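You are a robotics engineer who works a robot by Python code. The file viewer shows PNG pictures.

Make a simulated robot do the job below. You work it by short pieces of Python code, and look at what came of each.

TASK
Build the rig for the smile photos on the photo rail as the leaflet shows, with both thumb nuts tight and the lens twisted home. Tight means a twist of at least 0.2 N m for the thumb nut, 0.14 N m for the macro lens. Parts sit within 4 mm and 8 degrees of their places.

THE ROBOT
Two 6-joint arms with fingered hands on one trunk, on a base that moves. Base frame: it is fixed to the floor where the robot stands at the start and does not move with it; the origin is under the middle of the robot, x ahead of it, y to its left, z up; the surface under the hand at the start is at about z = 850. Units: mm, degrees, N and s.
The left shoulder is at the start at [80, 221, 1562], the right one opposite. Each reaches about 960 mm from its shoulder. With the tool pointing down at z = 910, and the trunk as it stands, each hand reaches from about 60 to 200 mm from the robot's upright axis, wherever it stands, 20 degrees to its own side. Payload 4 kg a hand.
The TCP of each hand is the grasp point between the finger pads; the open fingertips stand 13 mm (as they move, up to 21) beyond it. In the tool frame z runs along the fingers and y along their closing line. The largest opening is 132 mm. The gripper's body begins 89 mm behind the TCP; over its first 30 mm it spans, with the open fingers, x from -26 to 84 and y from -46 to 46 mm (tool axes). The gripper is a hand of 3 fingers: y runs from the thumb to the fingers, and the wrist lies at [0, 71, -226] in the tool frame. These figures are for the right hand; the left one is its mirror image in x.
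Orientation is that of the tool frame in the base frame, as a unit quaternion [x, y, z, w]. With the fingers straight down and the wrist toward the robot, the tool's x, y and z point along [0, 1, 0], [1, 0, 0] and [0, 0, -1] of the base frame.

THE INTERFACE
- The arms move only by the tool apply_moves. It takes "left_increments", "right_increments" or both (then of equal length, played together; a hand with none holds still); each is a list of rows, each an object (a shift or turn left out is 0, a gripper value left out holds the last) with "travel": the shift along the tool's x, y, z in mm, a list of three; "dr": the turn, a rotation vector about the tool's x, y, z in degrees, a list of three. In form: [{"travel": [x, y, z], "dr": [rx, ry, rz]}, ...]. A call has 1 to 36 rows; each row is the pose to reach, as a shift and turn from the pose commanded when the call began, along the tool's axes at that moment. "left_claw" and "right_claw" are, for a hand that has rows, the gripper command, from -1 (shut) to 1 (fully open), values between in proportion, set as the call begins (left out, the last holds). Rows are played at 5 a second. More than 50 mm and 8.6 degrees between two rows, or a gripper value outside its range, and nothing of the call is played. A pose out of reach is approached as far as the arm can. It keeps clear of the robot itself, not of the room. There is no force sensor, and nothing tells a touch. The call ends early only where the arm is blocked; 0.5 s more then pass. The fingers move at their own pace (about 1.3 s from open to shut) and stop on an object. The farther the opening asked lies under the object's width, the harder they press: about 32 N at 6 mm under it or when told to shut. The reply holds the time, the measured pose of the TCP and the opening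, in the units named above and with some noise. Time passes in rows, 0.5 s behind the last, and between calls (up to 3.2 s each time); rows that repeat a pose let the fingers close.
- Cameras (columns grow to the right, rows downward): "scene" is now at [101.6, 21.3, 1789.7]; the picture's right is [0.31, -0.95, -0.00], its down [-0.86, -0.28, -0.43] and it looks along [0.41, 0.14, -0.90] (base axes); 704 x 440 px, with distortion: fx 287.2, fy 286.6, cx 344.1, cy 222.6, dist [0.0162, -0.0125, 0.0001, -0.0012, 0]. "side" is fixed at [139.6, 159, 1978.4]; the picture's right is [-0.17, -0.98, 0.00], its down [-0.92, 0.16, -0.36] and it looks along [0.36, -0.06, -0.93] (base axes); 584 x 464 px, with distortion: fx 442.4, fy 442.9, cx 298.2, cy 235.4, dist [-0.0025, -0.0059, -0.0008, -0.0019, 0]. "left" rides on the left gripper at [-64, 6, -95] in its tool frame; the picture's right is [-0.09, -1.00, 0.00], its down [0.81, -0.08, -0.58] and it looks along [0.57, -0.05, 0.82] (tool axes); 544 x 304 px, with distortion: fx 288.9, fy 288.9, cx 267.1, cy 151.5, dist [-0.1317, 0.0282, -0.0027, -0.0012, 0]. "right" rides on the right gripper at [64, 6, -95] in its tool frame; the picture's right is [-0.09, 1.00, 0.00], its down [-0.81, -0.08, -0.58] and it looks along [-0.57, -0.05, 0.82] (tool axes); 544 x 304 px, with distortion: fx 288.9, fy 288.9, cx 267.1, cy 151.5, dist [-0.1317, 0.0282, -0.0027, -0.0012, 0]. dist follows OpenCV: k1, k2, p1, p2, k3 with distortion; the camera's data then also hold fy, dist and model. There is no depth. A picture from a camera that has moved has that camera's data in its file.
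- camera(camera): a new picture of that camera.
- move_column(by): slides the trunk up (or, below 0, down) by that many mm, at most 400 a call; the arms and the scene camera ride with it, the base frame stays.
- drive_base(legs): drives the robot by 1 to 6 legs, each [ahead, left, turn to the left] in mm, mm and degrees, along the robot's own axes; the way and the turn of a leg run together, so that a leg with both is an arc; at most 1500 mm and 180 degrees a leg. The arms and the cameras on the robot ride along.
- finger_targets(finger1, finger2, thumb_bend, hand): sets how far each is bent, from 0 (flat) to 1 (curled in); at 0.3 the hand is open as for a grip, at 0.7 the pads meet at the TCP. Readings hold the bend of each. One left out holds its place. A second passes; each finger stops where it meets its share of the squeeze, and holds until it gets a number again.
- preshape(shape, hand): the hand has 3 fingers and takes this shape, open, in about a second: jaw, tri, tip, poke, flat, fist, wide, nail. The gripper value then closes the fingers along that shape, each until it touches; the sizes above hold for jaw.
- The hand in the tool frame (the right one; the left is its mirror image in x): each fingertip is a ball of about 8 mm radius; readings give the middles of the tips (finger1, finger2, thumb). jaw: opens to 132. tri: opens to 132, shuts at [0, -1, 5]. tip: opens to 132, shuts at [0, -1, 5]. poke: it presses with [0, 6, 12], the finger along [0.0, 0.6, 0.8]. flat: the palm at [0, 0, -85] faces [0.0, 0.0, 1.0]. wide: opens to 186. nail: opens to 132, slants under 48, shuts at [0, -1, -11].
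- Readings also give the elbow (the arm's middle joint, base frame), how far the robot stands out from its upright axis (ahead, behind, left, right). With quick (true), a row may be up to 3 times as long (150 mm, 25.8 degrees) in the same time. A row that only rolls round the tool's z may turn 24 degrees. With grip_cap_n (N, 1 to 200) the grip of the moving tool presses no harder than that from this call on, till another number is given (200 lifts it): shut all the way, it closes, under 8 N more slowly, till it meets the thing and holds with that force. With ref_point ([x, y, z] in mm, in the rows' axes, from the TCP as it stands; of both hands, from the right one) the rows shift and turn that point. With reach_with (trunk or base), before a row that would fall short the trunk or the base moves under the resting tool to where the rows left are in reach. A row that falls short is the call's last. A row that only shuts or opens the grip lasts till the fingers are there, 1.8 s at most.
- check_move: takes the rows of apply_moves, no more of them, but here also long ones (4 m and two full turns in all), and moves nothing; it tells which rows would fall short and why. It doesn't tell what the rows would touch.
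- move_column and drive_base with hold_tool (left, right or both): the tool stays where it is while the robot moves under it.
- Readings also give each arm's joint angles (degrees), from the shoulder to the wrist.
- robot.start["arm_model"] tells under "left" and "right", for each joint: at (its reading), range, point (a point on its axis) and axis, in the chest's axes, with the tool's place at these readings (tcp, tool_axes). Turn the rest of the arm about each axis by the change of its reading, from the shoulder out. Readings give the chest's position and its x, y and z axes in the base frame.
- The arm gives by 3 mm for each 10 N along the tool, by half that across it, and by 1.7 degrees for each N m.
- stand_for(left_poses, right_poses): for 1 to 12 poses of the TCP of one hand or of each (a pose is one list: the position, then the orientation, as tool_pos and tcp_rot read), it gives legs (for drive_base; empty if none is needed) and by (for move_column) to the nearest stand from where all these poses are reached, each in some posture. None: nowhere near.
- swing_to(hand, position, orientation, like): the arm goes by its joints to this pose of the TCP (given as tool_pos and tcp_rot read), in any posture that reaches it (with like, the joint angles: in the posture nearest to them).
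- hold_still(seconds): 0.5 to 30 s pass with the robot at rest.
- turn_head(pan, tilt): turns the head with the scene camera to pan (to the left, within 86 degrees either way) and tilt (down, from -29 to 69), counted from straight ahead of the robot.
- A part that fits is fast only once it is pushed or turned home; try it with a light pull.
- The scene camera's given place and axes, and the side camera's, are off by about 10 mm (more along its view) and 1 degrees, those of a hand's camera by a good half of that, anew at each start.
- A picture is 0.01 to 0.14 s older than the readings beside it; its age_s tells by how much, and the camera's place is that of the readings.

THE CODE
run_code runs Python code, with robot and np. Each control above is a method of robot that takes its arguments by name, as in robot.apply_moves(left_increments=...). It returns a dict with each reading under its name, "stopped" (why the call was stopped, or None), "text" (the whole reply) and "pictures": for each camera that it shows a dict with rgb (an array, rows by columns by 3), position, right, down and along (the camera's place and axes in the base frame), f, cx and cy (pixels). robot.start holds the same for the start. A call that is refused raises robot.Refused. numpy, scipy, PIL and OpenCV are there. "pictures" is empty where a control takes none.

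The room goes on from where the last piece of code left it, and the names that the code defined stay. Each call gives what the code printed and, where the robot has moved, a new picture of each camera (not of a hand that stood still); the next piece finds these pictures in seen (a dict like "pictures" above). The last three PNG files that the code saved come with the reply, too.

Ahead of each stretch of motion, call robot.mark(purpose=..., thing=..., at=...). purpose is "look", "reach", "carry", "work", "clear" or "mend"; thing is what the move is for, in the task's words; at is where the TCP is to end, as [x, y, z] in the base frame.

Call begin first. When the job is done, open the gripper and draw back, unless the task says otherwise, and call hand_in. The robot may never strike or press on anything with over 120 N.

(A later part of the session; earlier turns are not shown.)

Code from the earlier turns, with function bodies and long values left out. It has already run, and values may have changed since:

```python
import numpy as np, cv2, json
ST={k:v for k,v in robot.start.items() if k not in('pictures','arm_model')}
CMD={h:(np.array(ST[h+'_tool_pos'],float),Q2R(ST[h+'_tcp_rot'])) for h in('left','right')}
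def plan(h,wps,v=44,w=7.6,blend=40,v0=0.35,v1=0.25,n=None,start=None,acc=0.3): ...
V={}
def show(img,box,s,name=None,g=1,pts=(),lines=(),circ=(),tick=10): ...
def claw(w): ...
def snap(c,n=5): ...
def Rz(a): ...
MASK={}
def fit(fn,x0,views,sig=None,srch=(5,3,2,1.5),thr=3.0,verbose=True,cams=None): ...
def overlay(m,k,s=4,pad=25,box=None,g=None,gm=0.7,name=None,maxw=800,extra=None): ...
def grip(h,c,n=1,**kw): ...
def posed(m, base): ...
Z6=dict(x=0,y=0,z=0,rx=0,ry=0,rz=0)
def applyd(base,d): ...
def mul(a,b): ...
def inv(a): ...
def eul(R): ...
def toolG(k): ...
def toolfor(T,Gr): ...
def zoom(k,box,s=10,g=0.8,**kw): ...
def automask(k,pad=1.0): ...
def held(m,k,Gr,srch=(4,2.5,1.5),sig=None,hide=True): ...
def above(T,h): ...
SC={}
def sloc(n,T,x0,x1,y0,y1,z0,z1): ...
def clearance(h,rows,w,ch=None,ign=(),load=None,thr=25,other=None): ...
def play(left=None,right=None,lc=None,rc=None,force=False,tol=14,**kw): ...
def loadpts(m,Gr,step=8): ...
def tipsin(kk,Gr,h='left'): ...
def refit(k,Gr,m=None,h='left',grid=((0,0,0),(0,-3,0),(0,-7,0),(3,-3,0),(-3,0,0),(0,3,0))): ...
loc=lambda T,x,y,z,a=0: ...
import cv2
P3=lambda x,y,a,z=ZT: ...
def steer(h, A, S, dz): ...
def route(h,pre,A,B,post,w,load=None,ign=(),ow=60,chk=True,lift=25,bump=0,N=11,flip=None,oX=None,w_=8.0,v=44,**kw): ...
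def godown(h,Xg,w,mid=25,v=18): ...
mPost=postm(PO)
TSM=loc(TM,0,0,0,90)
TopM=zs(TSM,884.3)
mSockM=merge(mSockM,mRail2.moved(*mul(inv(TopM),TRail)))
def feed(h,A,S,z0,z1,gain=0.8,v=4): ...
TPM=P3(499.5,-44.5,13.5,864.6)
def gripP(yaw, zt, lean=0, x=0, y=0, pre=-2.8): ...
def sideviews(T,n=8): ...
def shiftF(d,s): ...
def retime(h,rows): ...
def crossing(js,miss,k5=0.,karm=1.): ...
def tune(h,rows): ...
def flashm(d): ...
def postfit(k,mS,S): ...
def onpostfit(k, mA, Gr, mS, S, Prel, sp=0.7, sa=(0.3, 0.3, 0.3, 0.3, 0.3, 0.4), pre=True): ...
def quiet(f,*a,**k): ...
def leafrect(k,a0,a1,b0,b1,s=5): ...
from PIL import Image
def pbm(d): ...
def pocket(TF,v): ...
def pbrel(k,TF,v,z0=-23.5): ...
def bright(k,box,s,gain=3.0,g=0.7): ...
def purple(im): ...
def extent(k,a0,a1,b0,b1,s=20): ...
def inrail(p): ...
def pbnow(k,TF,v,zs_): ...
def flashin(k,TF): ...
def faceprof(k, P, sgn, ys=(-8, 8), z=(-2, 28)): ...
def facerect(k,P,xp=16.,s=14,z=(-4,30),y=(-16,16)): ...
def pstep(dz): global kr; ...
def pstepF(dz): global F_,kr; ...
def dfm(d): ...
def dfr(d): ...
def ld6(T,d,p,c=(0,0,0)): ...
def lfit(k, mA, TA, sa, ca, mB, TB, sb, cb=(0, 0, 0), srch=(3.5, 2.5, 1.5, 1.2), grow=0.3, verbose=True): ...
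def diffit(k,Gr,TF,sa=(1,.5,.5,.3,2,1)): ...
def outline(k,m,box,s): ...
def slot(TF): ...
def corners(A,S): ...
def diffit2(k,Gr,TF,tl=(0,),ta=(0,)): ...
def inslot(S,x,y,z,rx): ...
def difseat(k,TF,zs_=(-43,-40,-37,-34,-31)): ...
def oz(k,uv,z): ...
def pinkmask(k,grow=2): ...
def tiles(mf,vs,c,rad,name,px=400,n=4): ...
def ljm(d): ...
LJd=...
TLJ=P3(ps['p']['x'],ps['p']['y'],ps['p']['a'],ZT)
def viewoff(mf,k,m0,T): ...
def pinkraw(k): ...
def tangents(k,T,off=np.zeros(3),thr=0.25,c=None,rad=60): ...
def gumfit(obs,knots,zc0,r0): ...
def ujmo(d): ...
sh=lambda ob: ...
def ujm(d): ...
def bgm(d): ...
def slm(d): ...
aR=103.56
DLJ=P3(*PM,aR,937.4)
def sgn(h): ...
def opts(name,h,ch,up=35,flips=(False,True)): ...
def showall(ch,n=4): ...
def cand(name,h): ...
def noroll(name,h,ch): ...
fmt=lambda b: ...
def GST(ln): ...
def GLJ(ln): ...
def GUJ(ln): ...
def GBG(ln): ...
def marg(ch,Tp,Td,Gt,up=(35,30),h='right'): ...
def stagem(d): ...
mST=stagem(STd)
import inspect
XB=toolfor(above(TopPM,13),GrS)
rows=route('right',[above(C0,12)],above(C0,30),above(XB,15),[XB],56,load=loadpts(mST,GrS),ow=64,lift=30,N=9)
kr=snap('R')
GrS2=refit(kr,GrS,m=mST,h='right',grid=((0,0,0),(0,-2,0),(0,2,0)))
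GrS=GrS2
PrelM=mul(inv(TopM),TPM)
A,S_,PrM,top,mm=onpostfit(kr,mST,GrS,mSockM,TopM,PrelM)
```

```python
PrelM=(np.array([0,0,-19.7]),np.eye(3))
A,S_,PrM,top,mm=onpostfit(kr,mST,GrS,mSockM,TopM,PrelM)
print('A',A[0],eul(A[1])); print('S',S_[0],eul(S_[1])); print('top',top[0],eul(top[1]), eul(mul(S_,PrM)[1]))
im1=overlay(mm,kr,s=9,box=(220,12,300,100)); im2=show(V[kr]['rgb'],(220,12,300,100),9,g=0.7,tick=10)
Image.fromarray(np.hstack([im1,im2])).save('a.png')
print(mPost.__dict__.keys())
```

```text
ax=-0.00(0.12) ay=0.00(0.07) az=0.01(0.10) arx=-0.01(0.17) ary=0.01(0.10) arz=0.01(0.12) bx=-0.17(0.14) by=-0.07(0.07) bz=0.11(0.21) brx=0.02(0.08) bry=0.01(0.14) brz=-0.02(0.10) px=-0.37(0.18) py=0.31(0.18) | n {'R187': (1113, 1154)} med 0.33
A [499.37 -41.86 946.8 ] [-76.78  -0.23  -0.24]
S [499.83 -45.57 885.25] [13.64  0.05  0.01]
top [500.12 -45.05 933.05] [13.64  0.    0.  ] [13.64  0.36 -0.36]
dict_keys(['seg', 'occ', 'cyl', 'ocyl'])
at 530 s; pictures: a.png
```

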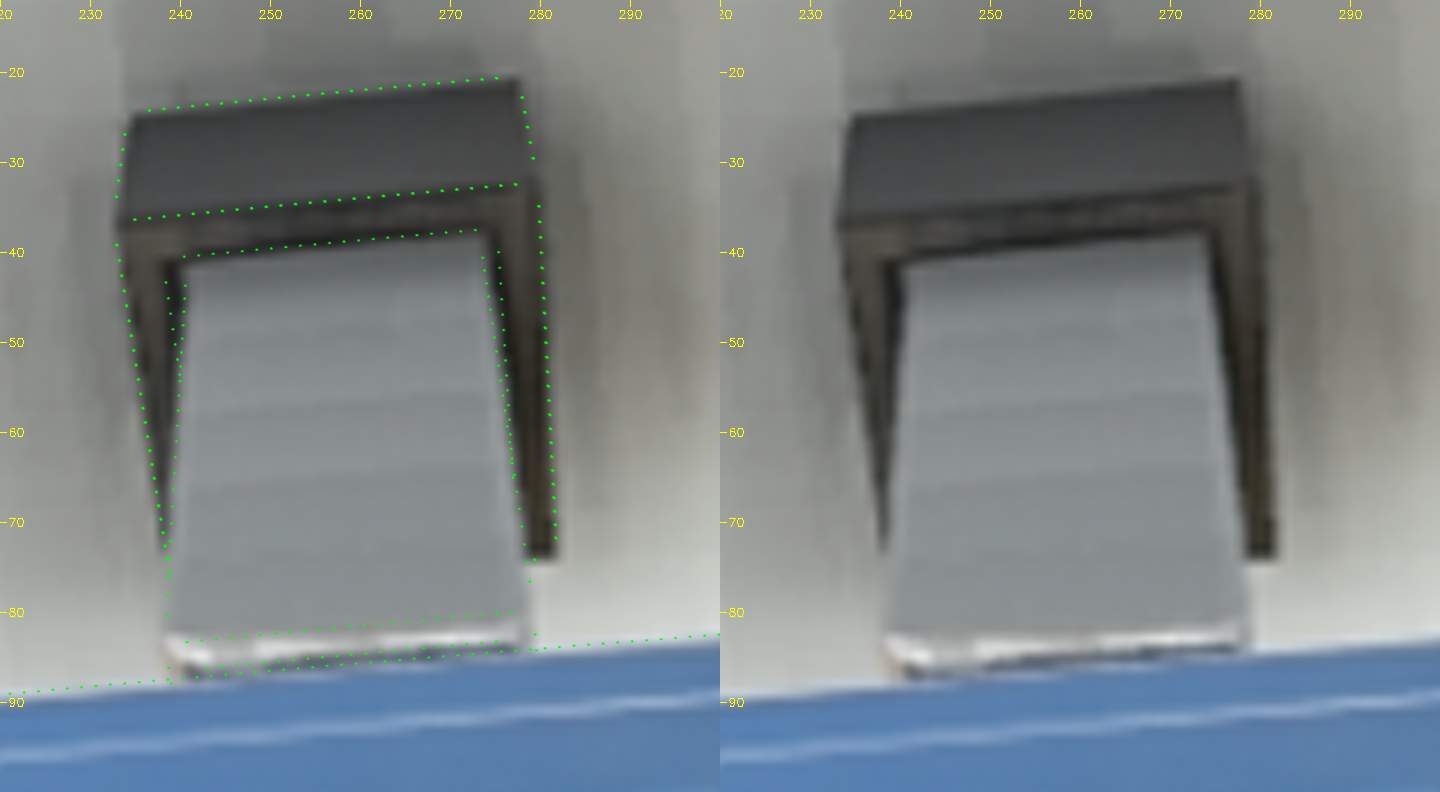

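```python
kr=snap('R')
A,S_,PrM,top,mm=onpostfit(kr,mST,GrS,mSockM,TopM,PrelM)
Stop=(top[0],Rz(eul(top[1])[0]-90))
r=mul(inv(Stop),A); print('A',A[0],'top',top[0],'rel',r[0],eul(r[1]), 'lean',eul(mul(S_,PrM)[1]))
```

```text
R188 tool [499.05 -42.58 975.2 ] -cmd [-0.23  2.66  2.11] [-0.23  0.23 -0.21]
ax=0.00(0.12) ay=-0.00(0.07) az=0.01(0.10) arx=-0.01(0.17) ary=0.00(0.10) arz=0.01(0.12) bx=-0.18(0.14) by=-0.07(0.07) bz=0.12(0.21) brx=0.02(0.08) bry=0.01(0.14) brz=-0.02(0.10) px=-0.38(0.18) py=0.31(0.18) | n {'R188': (1112, 1154)} med 0.34
A [499.37 -41.87 946.8 ] top [500.11 -45.05 933.05] rel [-3.27  0.03 13.75] [-0.41 -0.22 -0.24] lean [13.64  0.36 -0.37]
at 530 s; pictures: none, as the robot has not moved
```

```python
S2=loc(Stop,r[0][0]*0.25,r[0][1]*0.25,0)
X1=steer('right',A,S2,3.8)
play(right=plan('right',[X1],v=6,v0=0.6,v1=0.5))
kr=snap('R')
A,S_,PrM,top,mm=onpostfit(kr,mST,GrS,mSockM,TopM,PrelM)
Stop=(top[0],Rz(eul(top[1])[0]-90))
r=mul(inv(Stop),A); print('A',A[0],'top',top[0],'rel',r[0],eul(r[1]), 'lean',eul(mul(S_,PrM)[1]))
im1=overlay(mm,kr,s=5,box=(190,5,350,130),name='a.png')
```

```text
t 531.0
 right pos [498.7 -44.8 965. ] err [-1.08  2.95  1.87] rot err [-0.09  0.11 -0.27] psi 104.2 w 51.8 q [-12. -19. 110. -39. -98. -66.]
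R189 tool [498.29 -44.66 965.19] -cmd [-1.49  3.09  2.06] [-0.13  0.07 -0.2 ]
ax=0.02(0.12) ay=-0.01(0.07) az=0.01(0.10) arx=-0.03(0.17) ary=0.07(0.10) arz=0.06(0.12) bx=-0.08(0.13) by=-0.05(0.06) bz=0.08(0.19) brx=0.06(0.07) bry=0.00(0.14) brz=0.06(0.10) px=-0.40(0.18) py=-0.13(0.59) | n {'R189': (1099, 1133)} med 0.29
A [498.79 -43.77 936.8 ] top [499.06 -45.09 932.95] rel [-1.36  0.04  3.86] [0.16 0.06 0.1 ] lean [13.54 -0.15 -0.34]
at 531 s; pictures: scene, right, side, a.png
```

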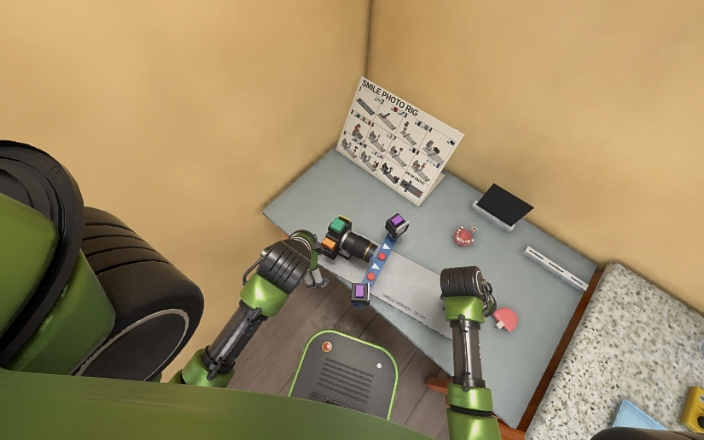

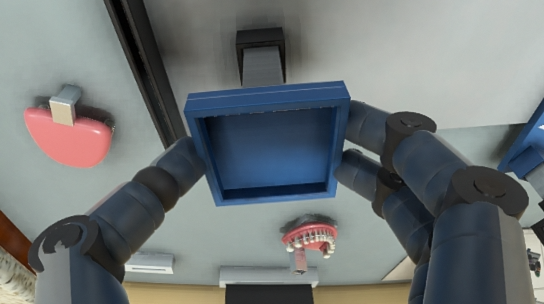

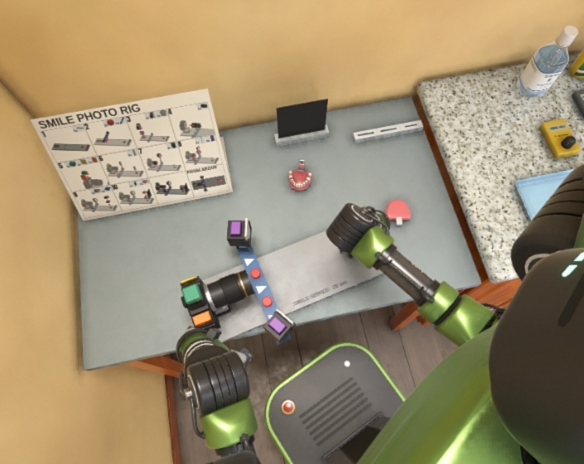

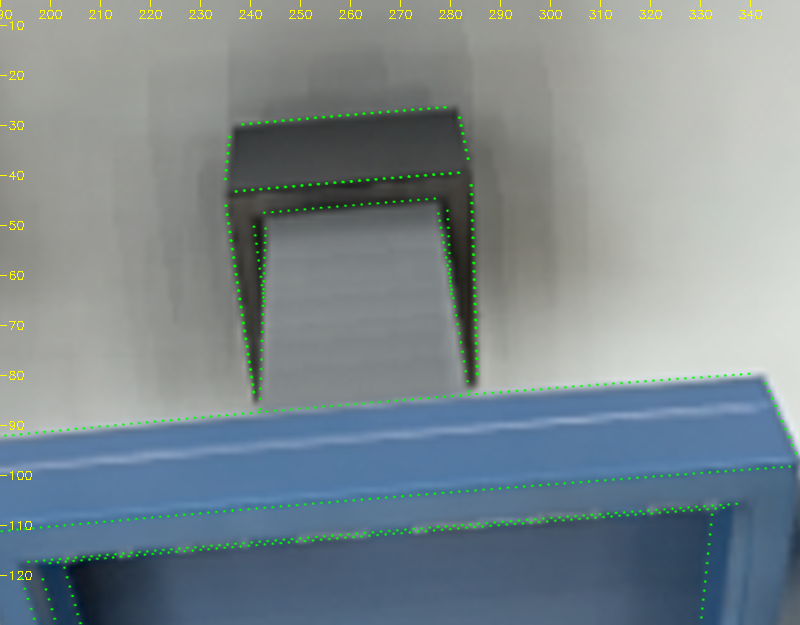

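```python
Stop=loc(Stop,0,0.35,0)
rows=feed('right',A,Stop,1.8,-6,gain=0.9)
play(right=rows)
kr=snap('R')
GrS3=refit(kr,GrS,m=mST,h='right',grid=((0,0,0),))
print('inhand',mul(inv(GrS),GrS3)[0], eul(mul(inv(GrS),GrS3)[1]))
A,S_,PrM,top,mm=onpostfit(kr,mST,GrS3,mSockM,TopM,PrelM)
Stop=(top[0],Rz(eul(top[1])[0]-90))
r=mul(inv(Stop),A); print('A',A[0],'top',top[0],'rel',r[0],eul(r[1]), 'lean',eul(mul(S_,PrM)[1]))
im1=overlay(mm,kr,s=4,box=(170,5,370,215),name='a.png')
```

```text
t 532.1
 right pos [498.4 -45.2 955.3] err [-1.96  3.64  2.02] rot err [-0.    0.03 -0.1 ] psi 104.2 w 51.8 q [-12. -18. 108. -39. -96. -66.]
R190 tool [498.69 -45.17 955.11] -cmd [-1.67  3.67  1.83] [-0.01  0.08 -0.02]
score 0.66
x=-0.01(0.14) y=-0.00(0.08) z=0.01(0.11) rx=-0.00(0.20) ry=0.01(0.11) rz=0.00(0.13) | n {'R190h': (555, 576)} med 0.33
inhand [ 0.04 -0.04 -0.01] [ 0.1  -0.04 -0.18]
ax=-0.02(0.12) ay=-0.01(0.07) az=0.02(0.10) arx=-0.03(0.17) ary=0.04(0.10) arz=0.01(0.12) bx=0.00(0.13) by=0.00(0.06) bz=0.05(0.17) brx=-0.00(0.07) bry=-0.02(0.13) brz=0.02(0.10) px=-0.34(0.19) py=-0.02(0.61) | n {'R190': (1097, 1121)} med 0.28
A [499.07 -44.3  926.72] top [498.77 -44.42 933.49] rel [-0.05  0.33 -6.77] [ 0.32  0.06 -0.13] lean [13.43 -0.06 -0.44]
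at 532 s; pictures: scene, right, side, a.png
```

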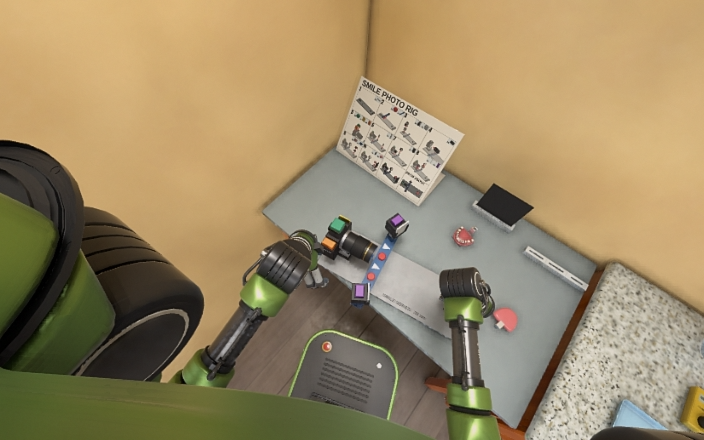

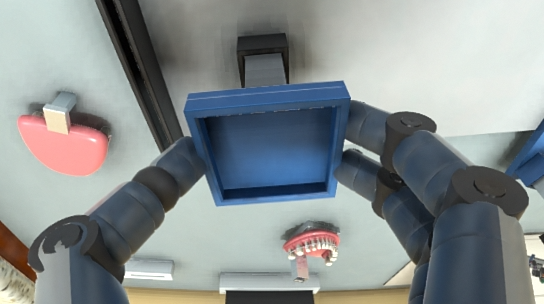

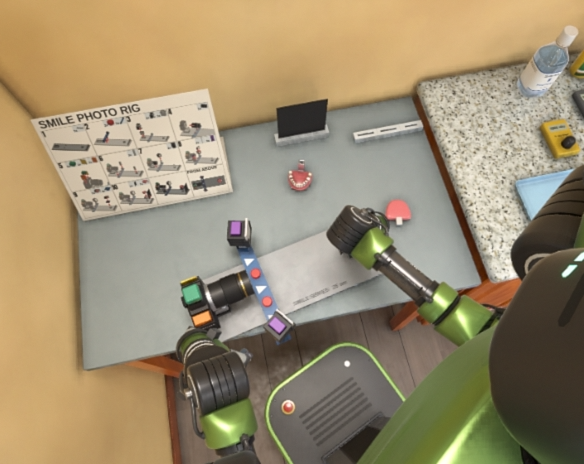

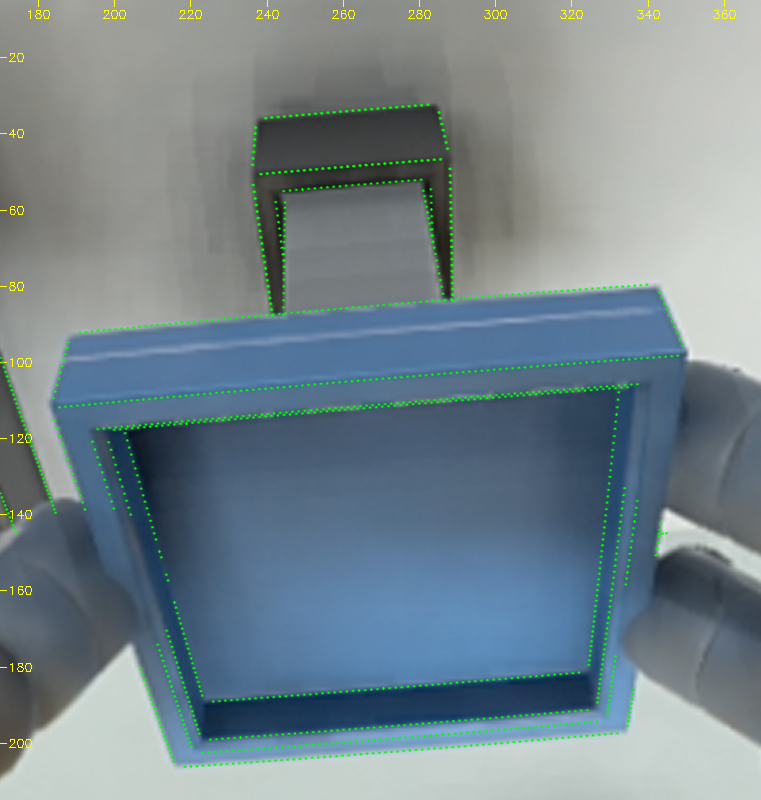

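```python
X1=above(CMD['right'],-(18.8+r[0][2]))
play(right=plan('right',[X1],v=5,v0=0.7,v1=0.5))
def stagecheck():
    global kr,A,S_,PrM,top,mm,r,Stop,GrS3
    kr=snap('R')
    GrS3=refit(kr,GrS,m=mST,h='right',grid=((0,0,0),))
    print('inhand',mul(inv(GrS),GrS3)[0], eul(mul(inv(GrS),GrS3)[1]))
    A,S_,PrM,top,mm=onpostfit(kr,mST,GrS3,mSockM,TopM,PrelM)
    Stop=(top[0],Rz(eul(top[1])[0]-90))
    r=mul(inv(Stop),A); print('A',A[0],'top',top[0],'rel',r[0],eul(r[1]), 'lean',eul(mul(S_,PrM)[1]))
    overlay(mm,kr,s=4,box=(170,5,370,215),name='a.png')
stagecheck()
```

```text
t 533.1
 right pos [498.7 -45.8 944.2] err [-1.66  3.04  2.95] rot err [ 0.01 -0.09 -0.11] psi 104.2 w 51.8 q [-12. -18. 106. -39. -95. -64.]
R191 tool [499.51 -45.72 943.97] -cmd [-0.86  3.12  2.72] [ 0.01 -0.07 -0.04]
score 0.68
x=-0.01(0.14) y=0.00(0.08) z=0.00(0.10) rx=0.00(0.20) ry=-0.00(0.11) rz=-0.00(0.13) | n {'R191h': (555, 576)} med 0.31
inhand [ 0.05 -0.13  0.14] [ 0.08 -0.11 -0.19]
ax=-0.00(0.12) ay=-0.01(0.07) az=0.00(0.09) arx=-0.02(0.17) ary=0.01(0.10) arz=0.00(0.12) bx=-0.03(0.12) by=0.02(0.06) bz=0.12(0.16) brx=0.02(0.08) bry=-0.01(0.14) brz=0.06(0.11) px=-0.30(0.27) py=-0.11(0.66) | n {'R191': (987, 1009)} med 0.27
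A [499.89 -44.88 915.71] top [499.9  -44.81 933.54] rel [  0.06  -0.03 -17.83] [ 0.21 -0.02  0.04] lean [13.51 -0.14 -0.3 ]
at 533 s; pictures: scene, right, side, a.png
```

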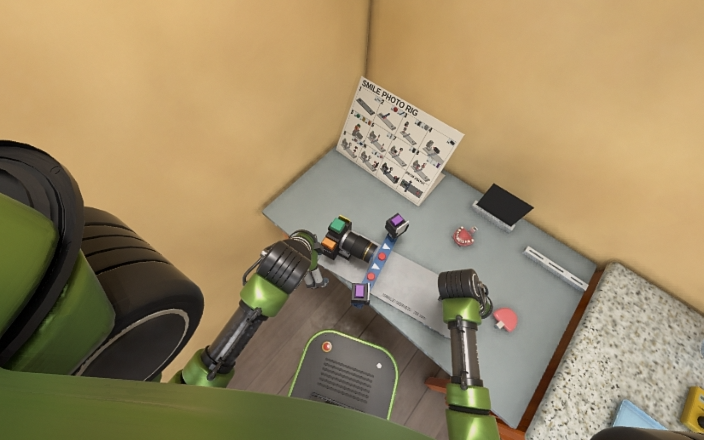

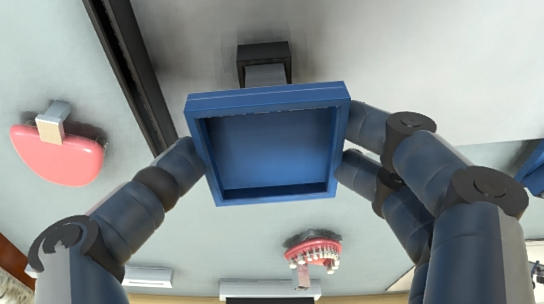

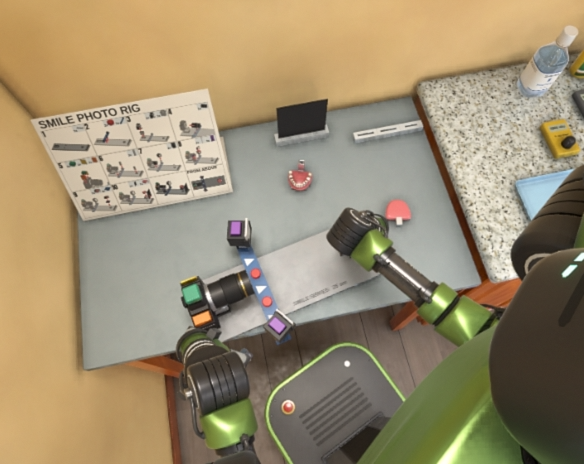

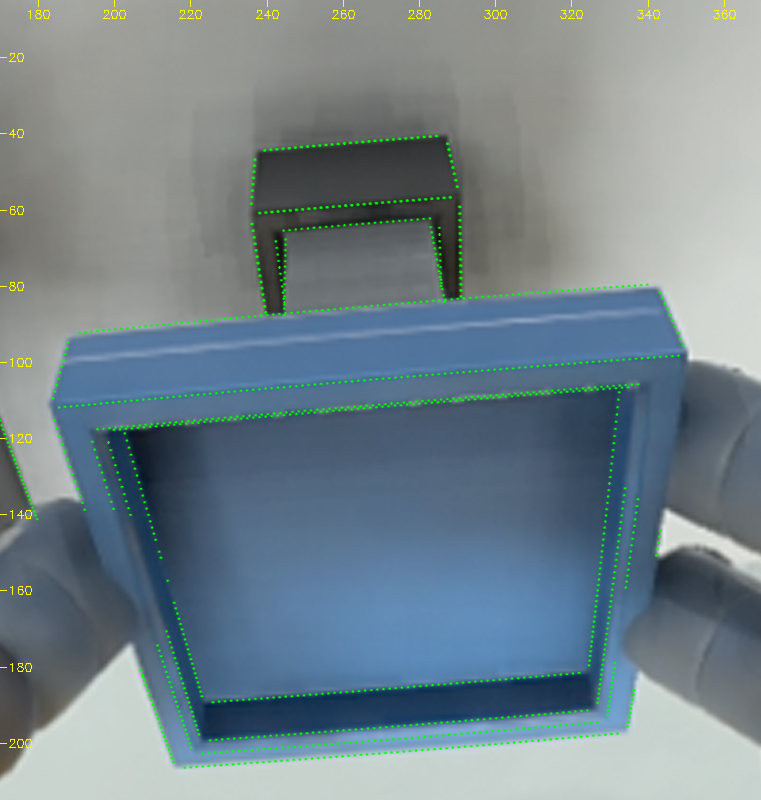

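```python
print(LJd); print('TLJ',TLJ[0],eul(TLJ[1]),'DLJ',DLJ[0],eul(DLJ[1]))
print(ST['right_shape'],ST['right_fingertips'],ST['right_gripper_width'])
print(SC['ljaw'],SC['hinge'],SC['postM'])
```

```text
{'f': np.float64(48.174801409638775), 'fw': np.float64(47.587858538970295), 'fz': np.float64(6.6571211321094115), 'hx': np.float64(-41.15903672290886), 'hl': np.float64(14.58225157358126), 'hw': np.float64(16.65210264470713), 'wl': np.float64(2.1991294598517706), 'hz0': np.float64(7.899364936322716), 'hz': np.float64(46.629040480217334)}
TLJ [736.09  58.94 850.3 ] [162.98   0.     0.  ] DLJ [499.5 -44.5 937.4] [103.56   0.     0.  ]
jaw [[11.6, 34.8, 5.4], [-13.2, 35.1, 5.1], [0.0, -32.4, 2.4]] 51.8
('b', array([735.14,  59.23, 867.8 ]), array([[-0.96, -0.29,  0.  ],
       [ 0.29, -0.96,  0.  ],
       [ 0.  ,  0.  ,  1.  ]]), array([31. , 35. , 17.5])) ('b', array([775.3 ,  46.93, 873.8 ]), array([[-0.96, -0.29,  0.  ],
       [ 0.29, -0.96,  0.  ],
       [ 0.  ,  0.  ,  1.  ]]), array([ 7.5,  8.5, 23.5])) ('b', array([499.5, -44.5, 898.6]), array([[ 0.97, -0.23,  0.  ],
       [ 0.23,  0.97,  0.  ],
       [ 0.  ,  0.  ,  1.  ]]), array([10., 10., 34.]))
at 533 s; pictures: none, as the robot has not moved
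```

```python
TStage=P3(499.5,-44.5,aR,914.4)
sloc('stage',TStage,-28,28,-28,28,14,29.5); sloc('stagefoot',TStage,-14,14,-14,14,0,14)
Xg=mul(TLJ,GLJ(13)); H=above(Xg,45)
C0=CMD['right']
rows=route('right',[above(C0,14)],above(C0,32),above(H,12),[H],100,ow=64,lift=15,N=9)
print(len(rows)); clearance('right',[above(Xg,z) for z in (45,30,15,5,0)],100)
clearance('right',[C0,above(C0,10)],72)
```

```text
right 12 rows, min margin 17 at 1, max dq 7, end [   3.   16.   64.  -23.  -44. -125.]
  tilt 13 [[500, -49, 953], [559, -22, 963], [650, 15, 945], [731, 49, 930]]
  right clear: hinge 16 (tip@11), stage 18 (tip@0), ljaw 21 (tip@11), ARM 246 (wrist/fing@0)
   (None, '')
12
  right clear: ljaw 5 (tip@4), table 5 (tip@4), hinge 7 (fing@4)
  right clear: stage 4 (tip@0), stagefoot 19 (tip@0), postM 22 (tip@0)
at 533 s; pictures: scene, side
```

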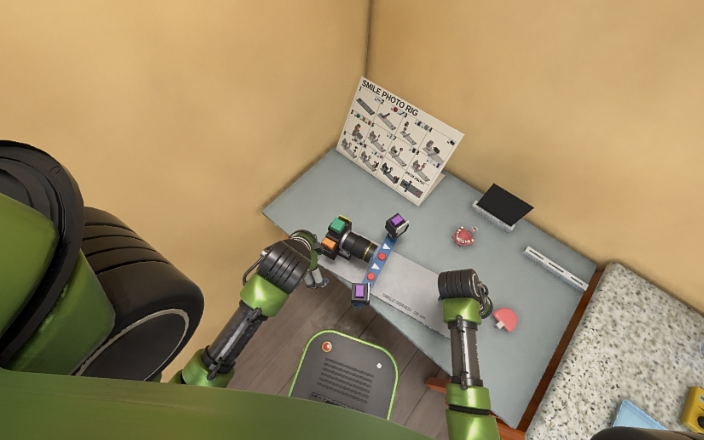

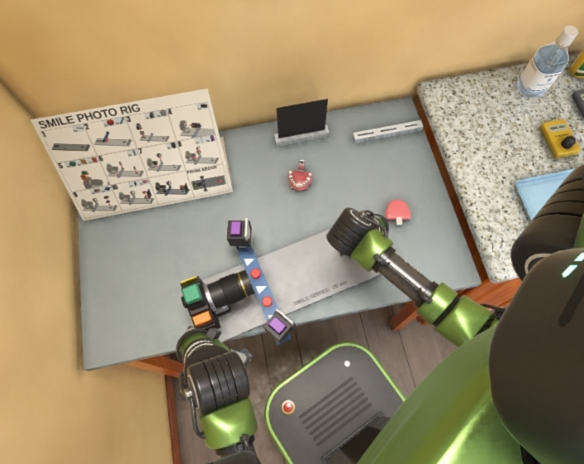

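```python
robot.mark(purpose='clear',thing='stage',at=[float(v) for v in above(C0,32)[0]])
grip('right',claw(100))
kr=snap('R')
Tn=mul(toolG(kr),GrS)
A,S_,PrM,top,mm=onpostfit(kr,mST,GrS,mSockM,TopM,PrelM,sa=(1.5,1.5,1.5,1.5,1.5,1.5))
Stop=(top[0],Rz(eul(top[1])[0]-90))
r=mul(inv(Stop),A); print('A',A[0],eul(A[1]),'top',top[0],'rel',r[0],eul(r[1]), 'lean',eul(mul(S_,PrM)[1]))
overlay(mm,kr,s=4,box=(170,5,370,215),name='a.png');
```

```text
t 534.5
 right pos [498.4 -46.  944.1] err [-1.96  2.84  2.85] rot err [-0.    0.03 -0.1 ] psi 104.2 w 99.7 q [-12. -18. 106. -39. -95. -64.]
  tips [[12.7, 57.3, 4.1], [-12.1, 58.1, 4.9], [0.4, -58.1, 4.0]] [0.4, 0.4, 0.4]
R192 tool [499.18 -45.92 943.85] -cmd [-1.18  2.91  2.6 ] [-0.01 -0.01 -0.03]
ax=-0.00(0.11) ay=-0.01(0.07) az=0.44(0.08) arx=-0.12(0.19) ary=0.26(0.11) arz=0.04(0.11) bx=-0.12(0.13) by=0.03(0.06) bz=0.15(0.16) brx=0.00(0.07) bry=0.04(0.10) brz=0.00(0.08) px=-0.20(0.27) py=0.01(0.66) | n {'R192': (1150, 1171)} med 0.26
A [499.66 -45.01 915.89] [-76.33   0.05  -0.09] top [499.88 -44.87 933.63] rel [  0.09  -0.25 -17.74] [ 0.29  0.05 -0.09] lean [13.39  0.08 -0.22]
at 535 s; pictures: scene, right, side, a.png
```

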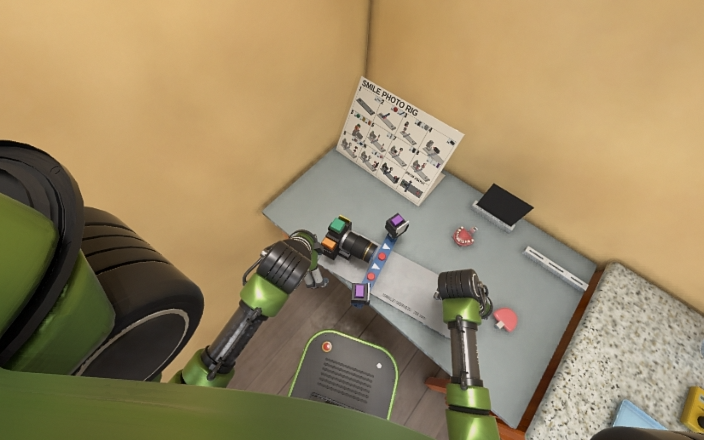

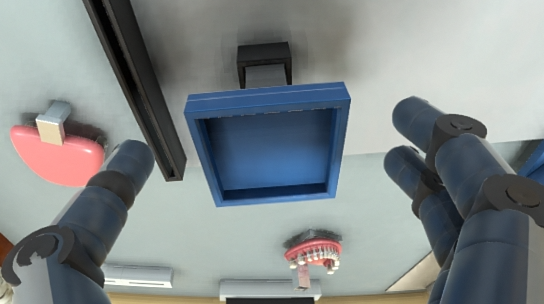

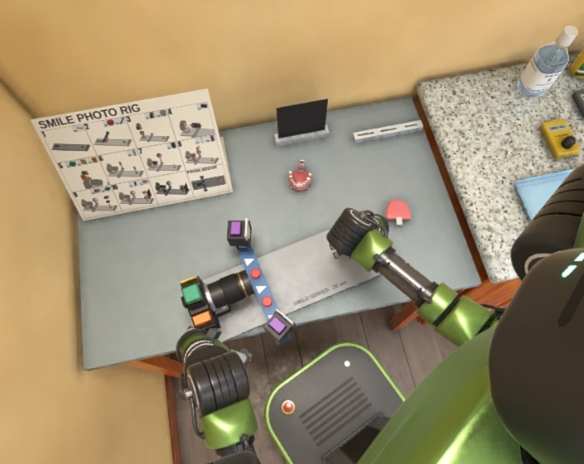

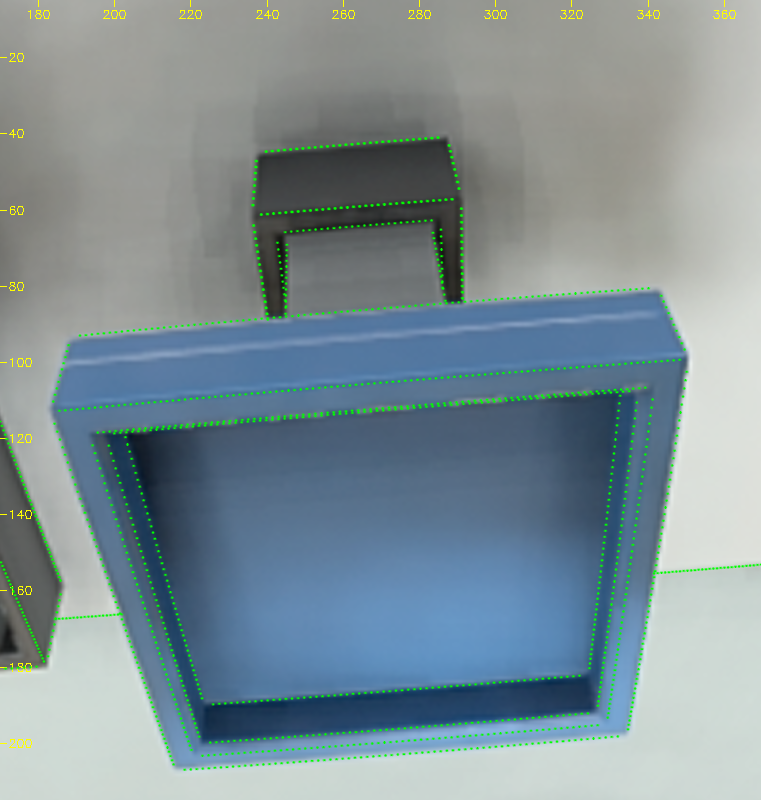

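```python
StageRel=mul(inv(S_),A)
robot.mark(purpose='reach',thing='lower jaw',at=[float(v) for v in Xg[0]])
play(right=rows)
kr=snap('R')
mLJ=ljm(LJd)
automask(kr,0.3); print(type(MASK[kr]),MASK[kr].dtype,MASK[kr].shape,MASK[kr].mean())
overlay(mLJ.moved(*TLJ),kr,s=5,box=(180,30,360,190),name='a.png');
```

```text
t 537.3
 right pos [744.4  57.4 919. ] err [-1.05  2.39  3.52] rot err [-0.46 -0.07 -0.15] psi 163.1 w 99.8 q [   2.   15.   66.  -22.  -45. -125.]
R193 tool [744.14  58.14 919.06] -cmd [-1.31  3.13  3.58] [-0.46 -0.07 -0.17]
<class 'numpy.ndarray'> uint8 (304, 544) 194.3893914473684
at 537 s; pictures: scene, right, side, a.png
```

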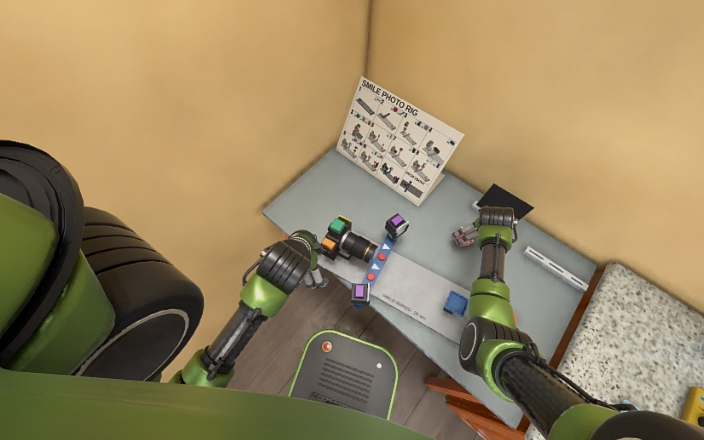

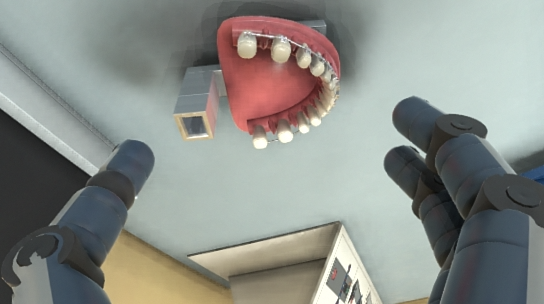

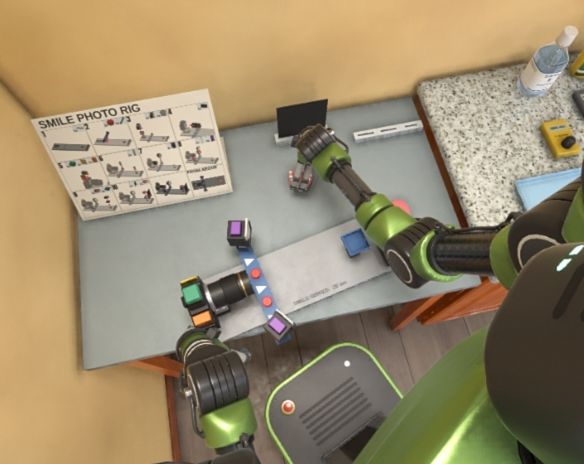

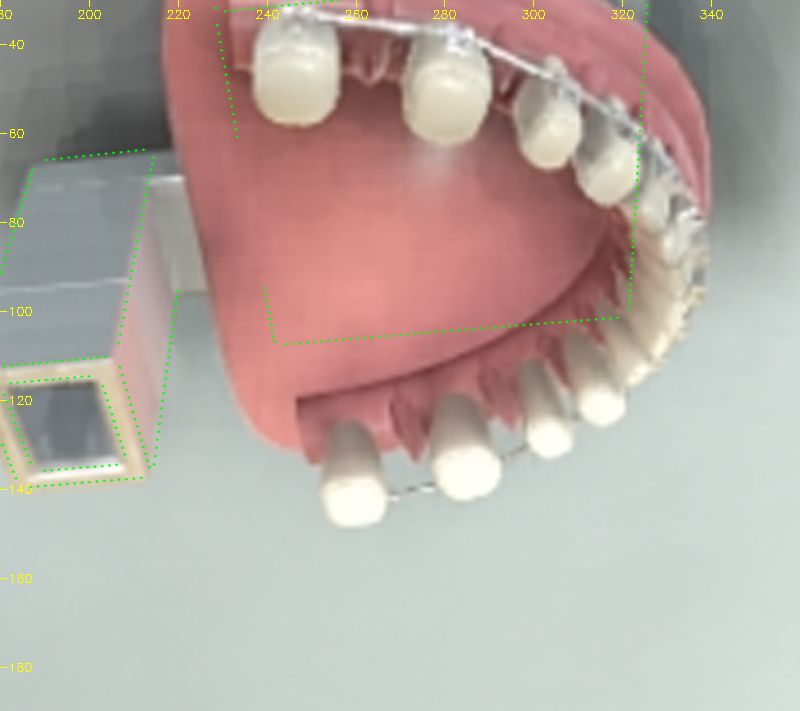

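```python
def ljmask(k,grow=1):
    automask(k,0.3); im=np.asarray(V[k]['rgb']).astype(float); pk=((im[...,0]-im[...,1])>0.30*im[...,0])&(im[...,0]>40)
    n,lab,st,_=cv2.connectedComponentsWithStats(cv2.morphologyEx(pk.astype(np.uint8),cv2.MORPH_OPEN,np.ones((3,3),np.uint8))); out=np.zeros(pk.shape,np.uint8)
    for i in range(1,n):
        if st[i,4]>600: cv2.fillConvexPoly(out,cv2.convexHull(np.argwhere(lab==i)[:,::-1].astype(np.int32)),1)
    out=cv2.dilate(out,np.ones((2*grow+1,2*grow+1),np.uint8)); MASK[k][out>0]=0
ljmask(kr)
d=fit(posed(mLJ,TLJ),Z6,[kr],sig=dict(x=2,y=2,z=1.5,rx=.3,ry=.3,rz=1.5),srch=(4,2.5,1.5,1.2))
TL1=applyd(TLJ,d); print(TL1[0],eul(TL1[1]))
im1=overlay(mLJ.moved(*TL1),kr,s=4.5,box=(165,5,350,155)); im2=show(V[kr]['rgb'],(165,5,350,155),im1.shape[1]/185,g=0.7,tick=20)
Image.fromarray(np.hstack([im1,im2[:im1.shape[0]]])).save('a.png'); kLJ=[kr]
```

```text
x=0.21(0.19) y=-0.34(0.18) z=0.97(0.36) rx=0.14(0.23) ry=-0.03(0.23) rz=0.12(0.23) | n {'R193': (139, 140)} med 0.14
[736.3   58.6  851.27] [163.09  -0.02  -0.14]
at 537 s; pictures: a.png
```

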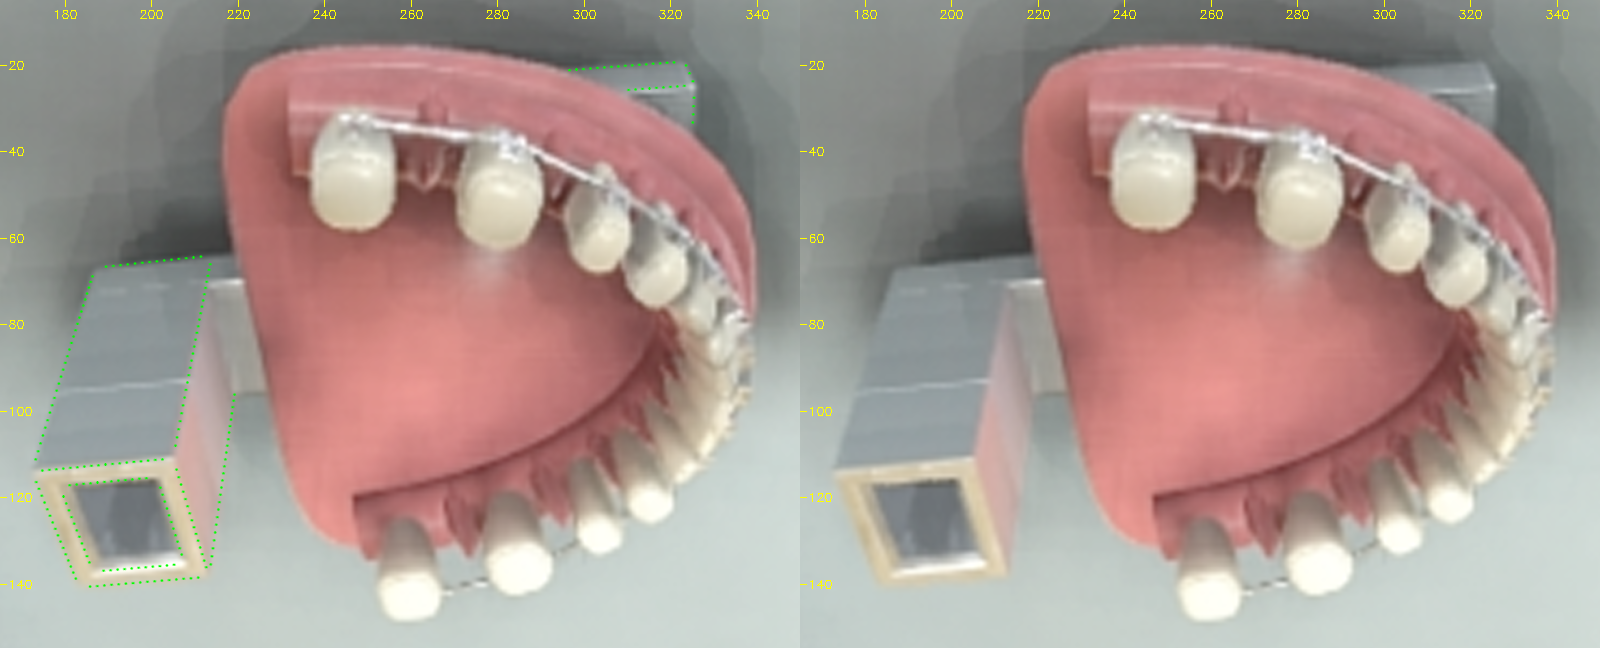

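```python
TL1=(TL1[0],Rz(eul(TL1[1])[0]))
Xd=mul(TL1,GLJ(13)); Xg=mul(mul(Xd,inv(toolG(kr))),CMD['right'])
print(Xd[0],Xg[0])
godown('right',Xg,96)
kr=snap('R'); ljmask(kr)
d=fit(posed(mLJ,TL1),Z6,[kr],sig=dict(x=2,y=2,z=1.5,rx=.3,ry=.3,rz=1.),srch=(4,2.5,1.5,1.2))
TL2=applyd(TL1,d); print(TL2[0],eul(TL2[1])); GrJ=mul(inv(toolG(kr)),TL2)
print(tipsin(kr,GrJ,'right'))
overlay(mLJ.moved(*TL2),kr,s=3,box=(110,30,420,230),name='a.png',maxw=950); kLJ.append(kr)
```

```text
[745.67  54.7  871.45] [746.98  51.6  867.84]
t 538.9
 right pos [746.3  51.7 869.1] err [-0.68  0.1   1.26] rot err [-0.2  -0.22  0.05] psi 163.6 w 96.1 q [   3.   18.   53.  -26.  -35. -120.]
R194 tool [746.29  51.86 869.39] -cmd [-0.7   0.26  1.54] [-0.13 -0.18  0.12]
x=-0.23(0.13) y=-1.11(0.17) z=-0.45(0.14) rx=0.14(0.22) ry=0.06(0.19) rz=-0.61(0.25) | n {'R194': (192, 209)} med 0.27
[736.08  57.48 850.81] [162.49  -0.1   -0.12]
[[ 43.9  14.1  11.5]
 [ 44.9  -9.7  17.8]
 [-68.4   0.1  13.6]]
at 539 s; pictures: scene, right, side, a.png
```

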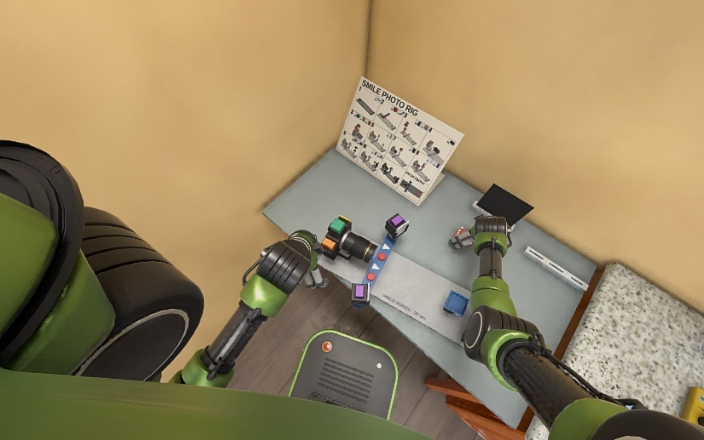

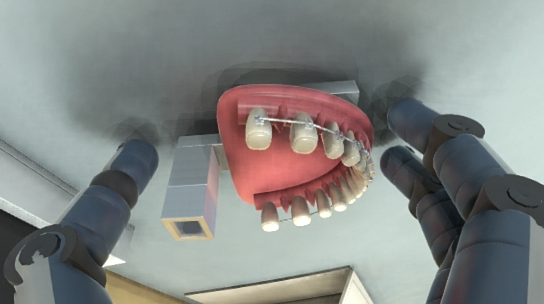

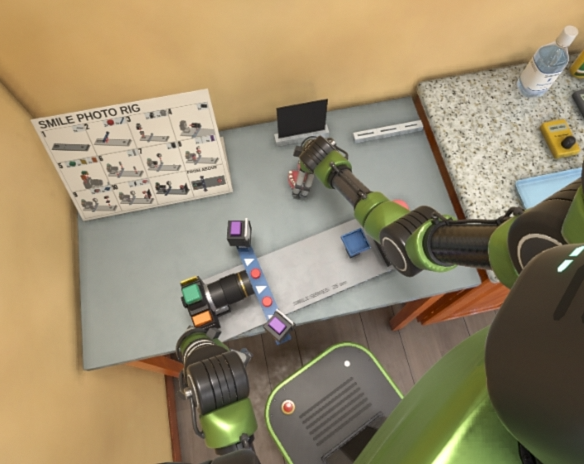

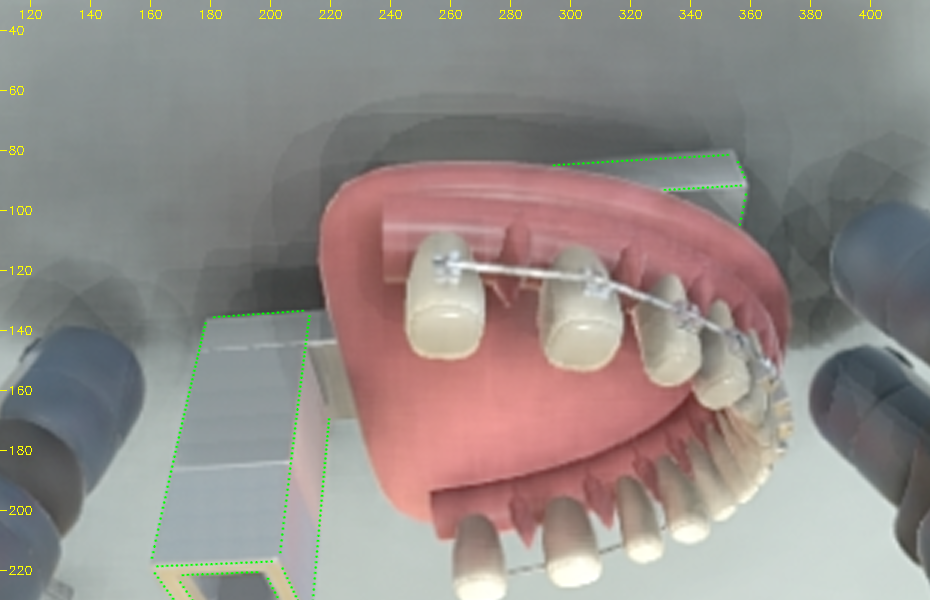

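```python
Xd=mul((TL2[0],Rz(eul(TL2[1])[0])),GLJ(13)); Xd=(Xd[0]+Rz(eul(TL2[1])[0])@np.array([0.3,-0.5,0.2]),Xd[1]); X1=mul(mul(Xd,inv(toolG(kr))),CMD['right'])
print(X1[0]-CMD['right'][0])
play(right=[X1]*5,rc=-1,grip_cap_n=18)
print(ST['right_fingertips'],ST['right_bend'])
kr=snap('R'); ljmask(kr)
d=fit(posed(mLJ,TL2),Z6,[kr],sig=dict(x=2,y=2,z=1.5,rx=1.5,ry=1.5,rz=1.5),srch=(4,2.5,1.5,1.2))
TL3=applyd(TL2,d); print(TL3[0],eul(TL3[1])); GrJ=mul(inv(toolG(kr)),TL3)
print(tipsin(kr,GrJ,'right'))
overlay(mLJ.moved(*TL3),kr,s=3,box=(110,50,420,250),name='a.png',maxw=950); kLJ.append(kr)
```

```text
[-1.03  2.17  1.81]
t 540.5
 right pos [744.7  54.5 870.9] err [-1.25  0.73  1.25] rot err [-0.09  0.31  0.03] psi 162.7 w 72.1 q [   3.   18.   53.  -27.  -36. -119.]
[[12.0, 44.0, 4.7], [-12.3, 44.3, 5.1], [-0.2, -45.7, 4.4]] [0.48, 0.48, 0.48]
R195 tool [744.49  55.24 870.48] -cmd [-1.46  1.47  0.83] [-0.16  0.23 -0.04]
x=-0.05(0.14) y=0.07(0.13) z=-0.17(0.16) rx=0.40(0.33) ry=-0.54(0.28) rz=0.48(0.24) | n {'R195': (175, 179)} med 0.17
[736.03  57.55 850.64] [162.97   0.3   -0.66]
[[ 35.4   9.9  14.1]
 [ 35.4 -13.9  18.8]
 [-54.4  -1.3  14.1]]
at 540 s; pictures: scene, right, side, a.png
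```

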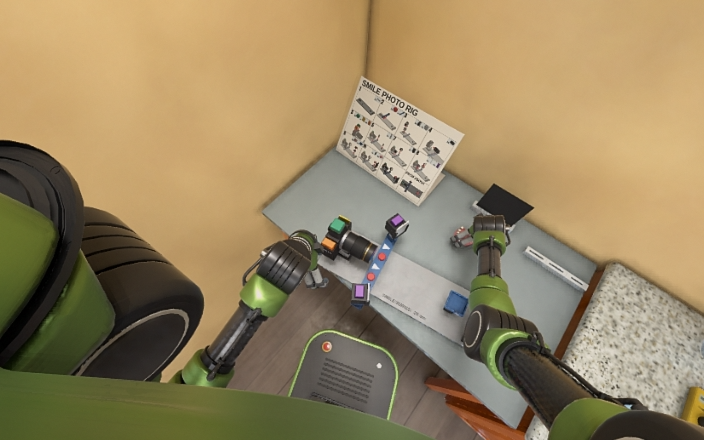

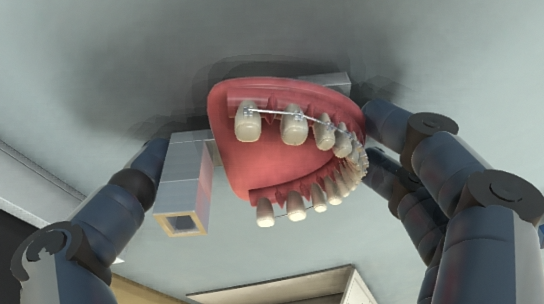

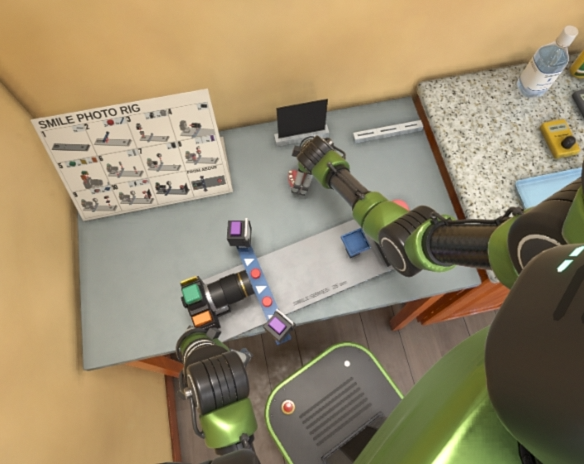

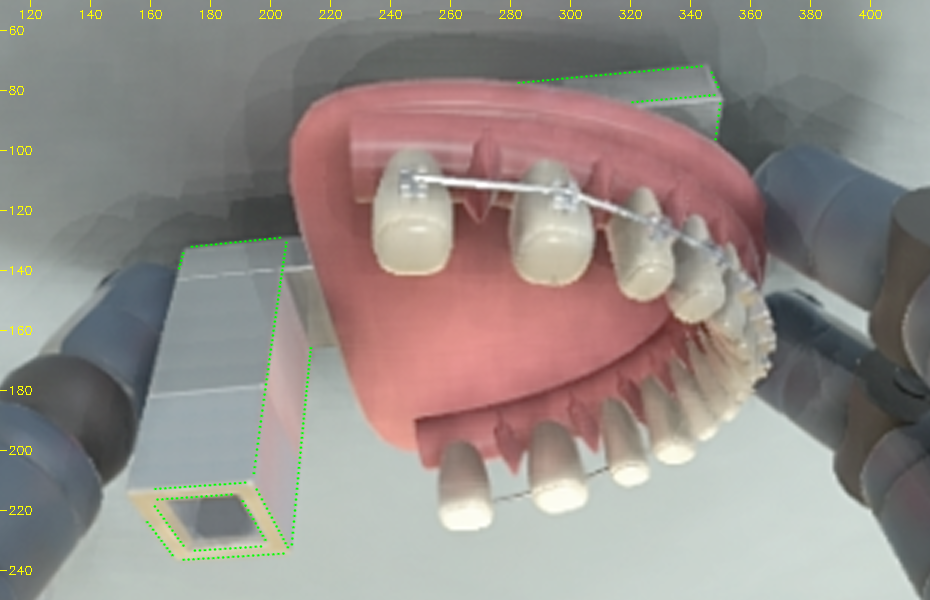

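```python
for n in('ljaw','hinge'): SC.pop(n)
gum=np.array([[31,0,15],[27,15,15],[27,-15,15],[12,29,15],[12,-29,15],[-20,35,15],[-20,-35,15],[-29,30,15],[-29,-30,15]],float)
ldJ=np.vstack([loadpts(mLJ,GrJ),gum@GrJ[1].T+GrJ[0]])
RimJ=P3(499.5,-44.5,aR,914.4+29.4)
C0=CMD['right']; XB=toolfor(above(RimJ,10),GrJ); print(XB[0],eul(XB[1]))
rows=route('right',[above(C0,12)],above(C0,30),above(XB,15),[XB],74,load=ldJ,ow=64,lift=25,N=9)
clearance('right',[above(XB,z) for z in (0,-10,-17)],74); clearance('right',[above(XB,z) for z in (0,-10,-17)],95)
for r in rows: print(r[0].round(1), np.round(eul(mul(r,GrJ)[1]),1))
```

```text
[502.07 -53.01 973.59] [-167.24   12.19  178.11]
  right 12 rows, min margin 16 at 10, max dq 9, end [-11. -19. 112. -40. -97. -66.]
  tilt 13 [[746, 54, 882], [693, 29, 926], [607, -8, 970], [518, -46, 990]]
  right clear: stage 10 (load@11), table 10 (load@0), postM 25 (load@11), stagefoot 27 (load@11), ARM 250 (wrist/fing@11)
   (None, '')
  right clear: stage 3 (tip@2), stagefoot 24 (tip@2), postM 24 (tip@2)
  right clear: stage 12 (tip@2)
[746.   53.8 881.7] [163.    0.5  -0.9]
[741.4  51.7 901.8] [161.8   0.5  -0.8]
[720.1  41.7 912.4] [155.9   0.4  -0.4]
[692.6  29.3 926.2] [148.7   0.1   0.1]
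[664.6  16.9 940.5] [141.4  -0.    0.5]
[636.1   4.5 955. ] [134.1  -0.1   0.7]
[607.4  -7.9 969.8] [126.8  -0.1   0.7]
[578.2 -20.5 984.6] [119.5  -0.    0.5]
[545.2 -34.5 991.8] [112.2   0.    0.2]
[518.1 -45.9 990. ] [106.8   0.1  -0. ]
[502.3 -52.9 983.6] [103.6   0.   -0. ]
[502.1 -53.  973.6] [103.6   0.    0. ]
at 540 s; pictures: scene, side
```

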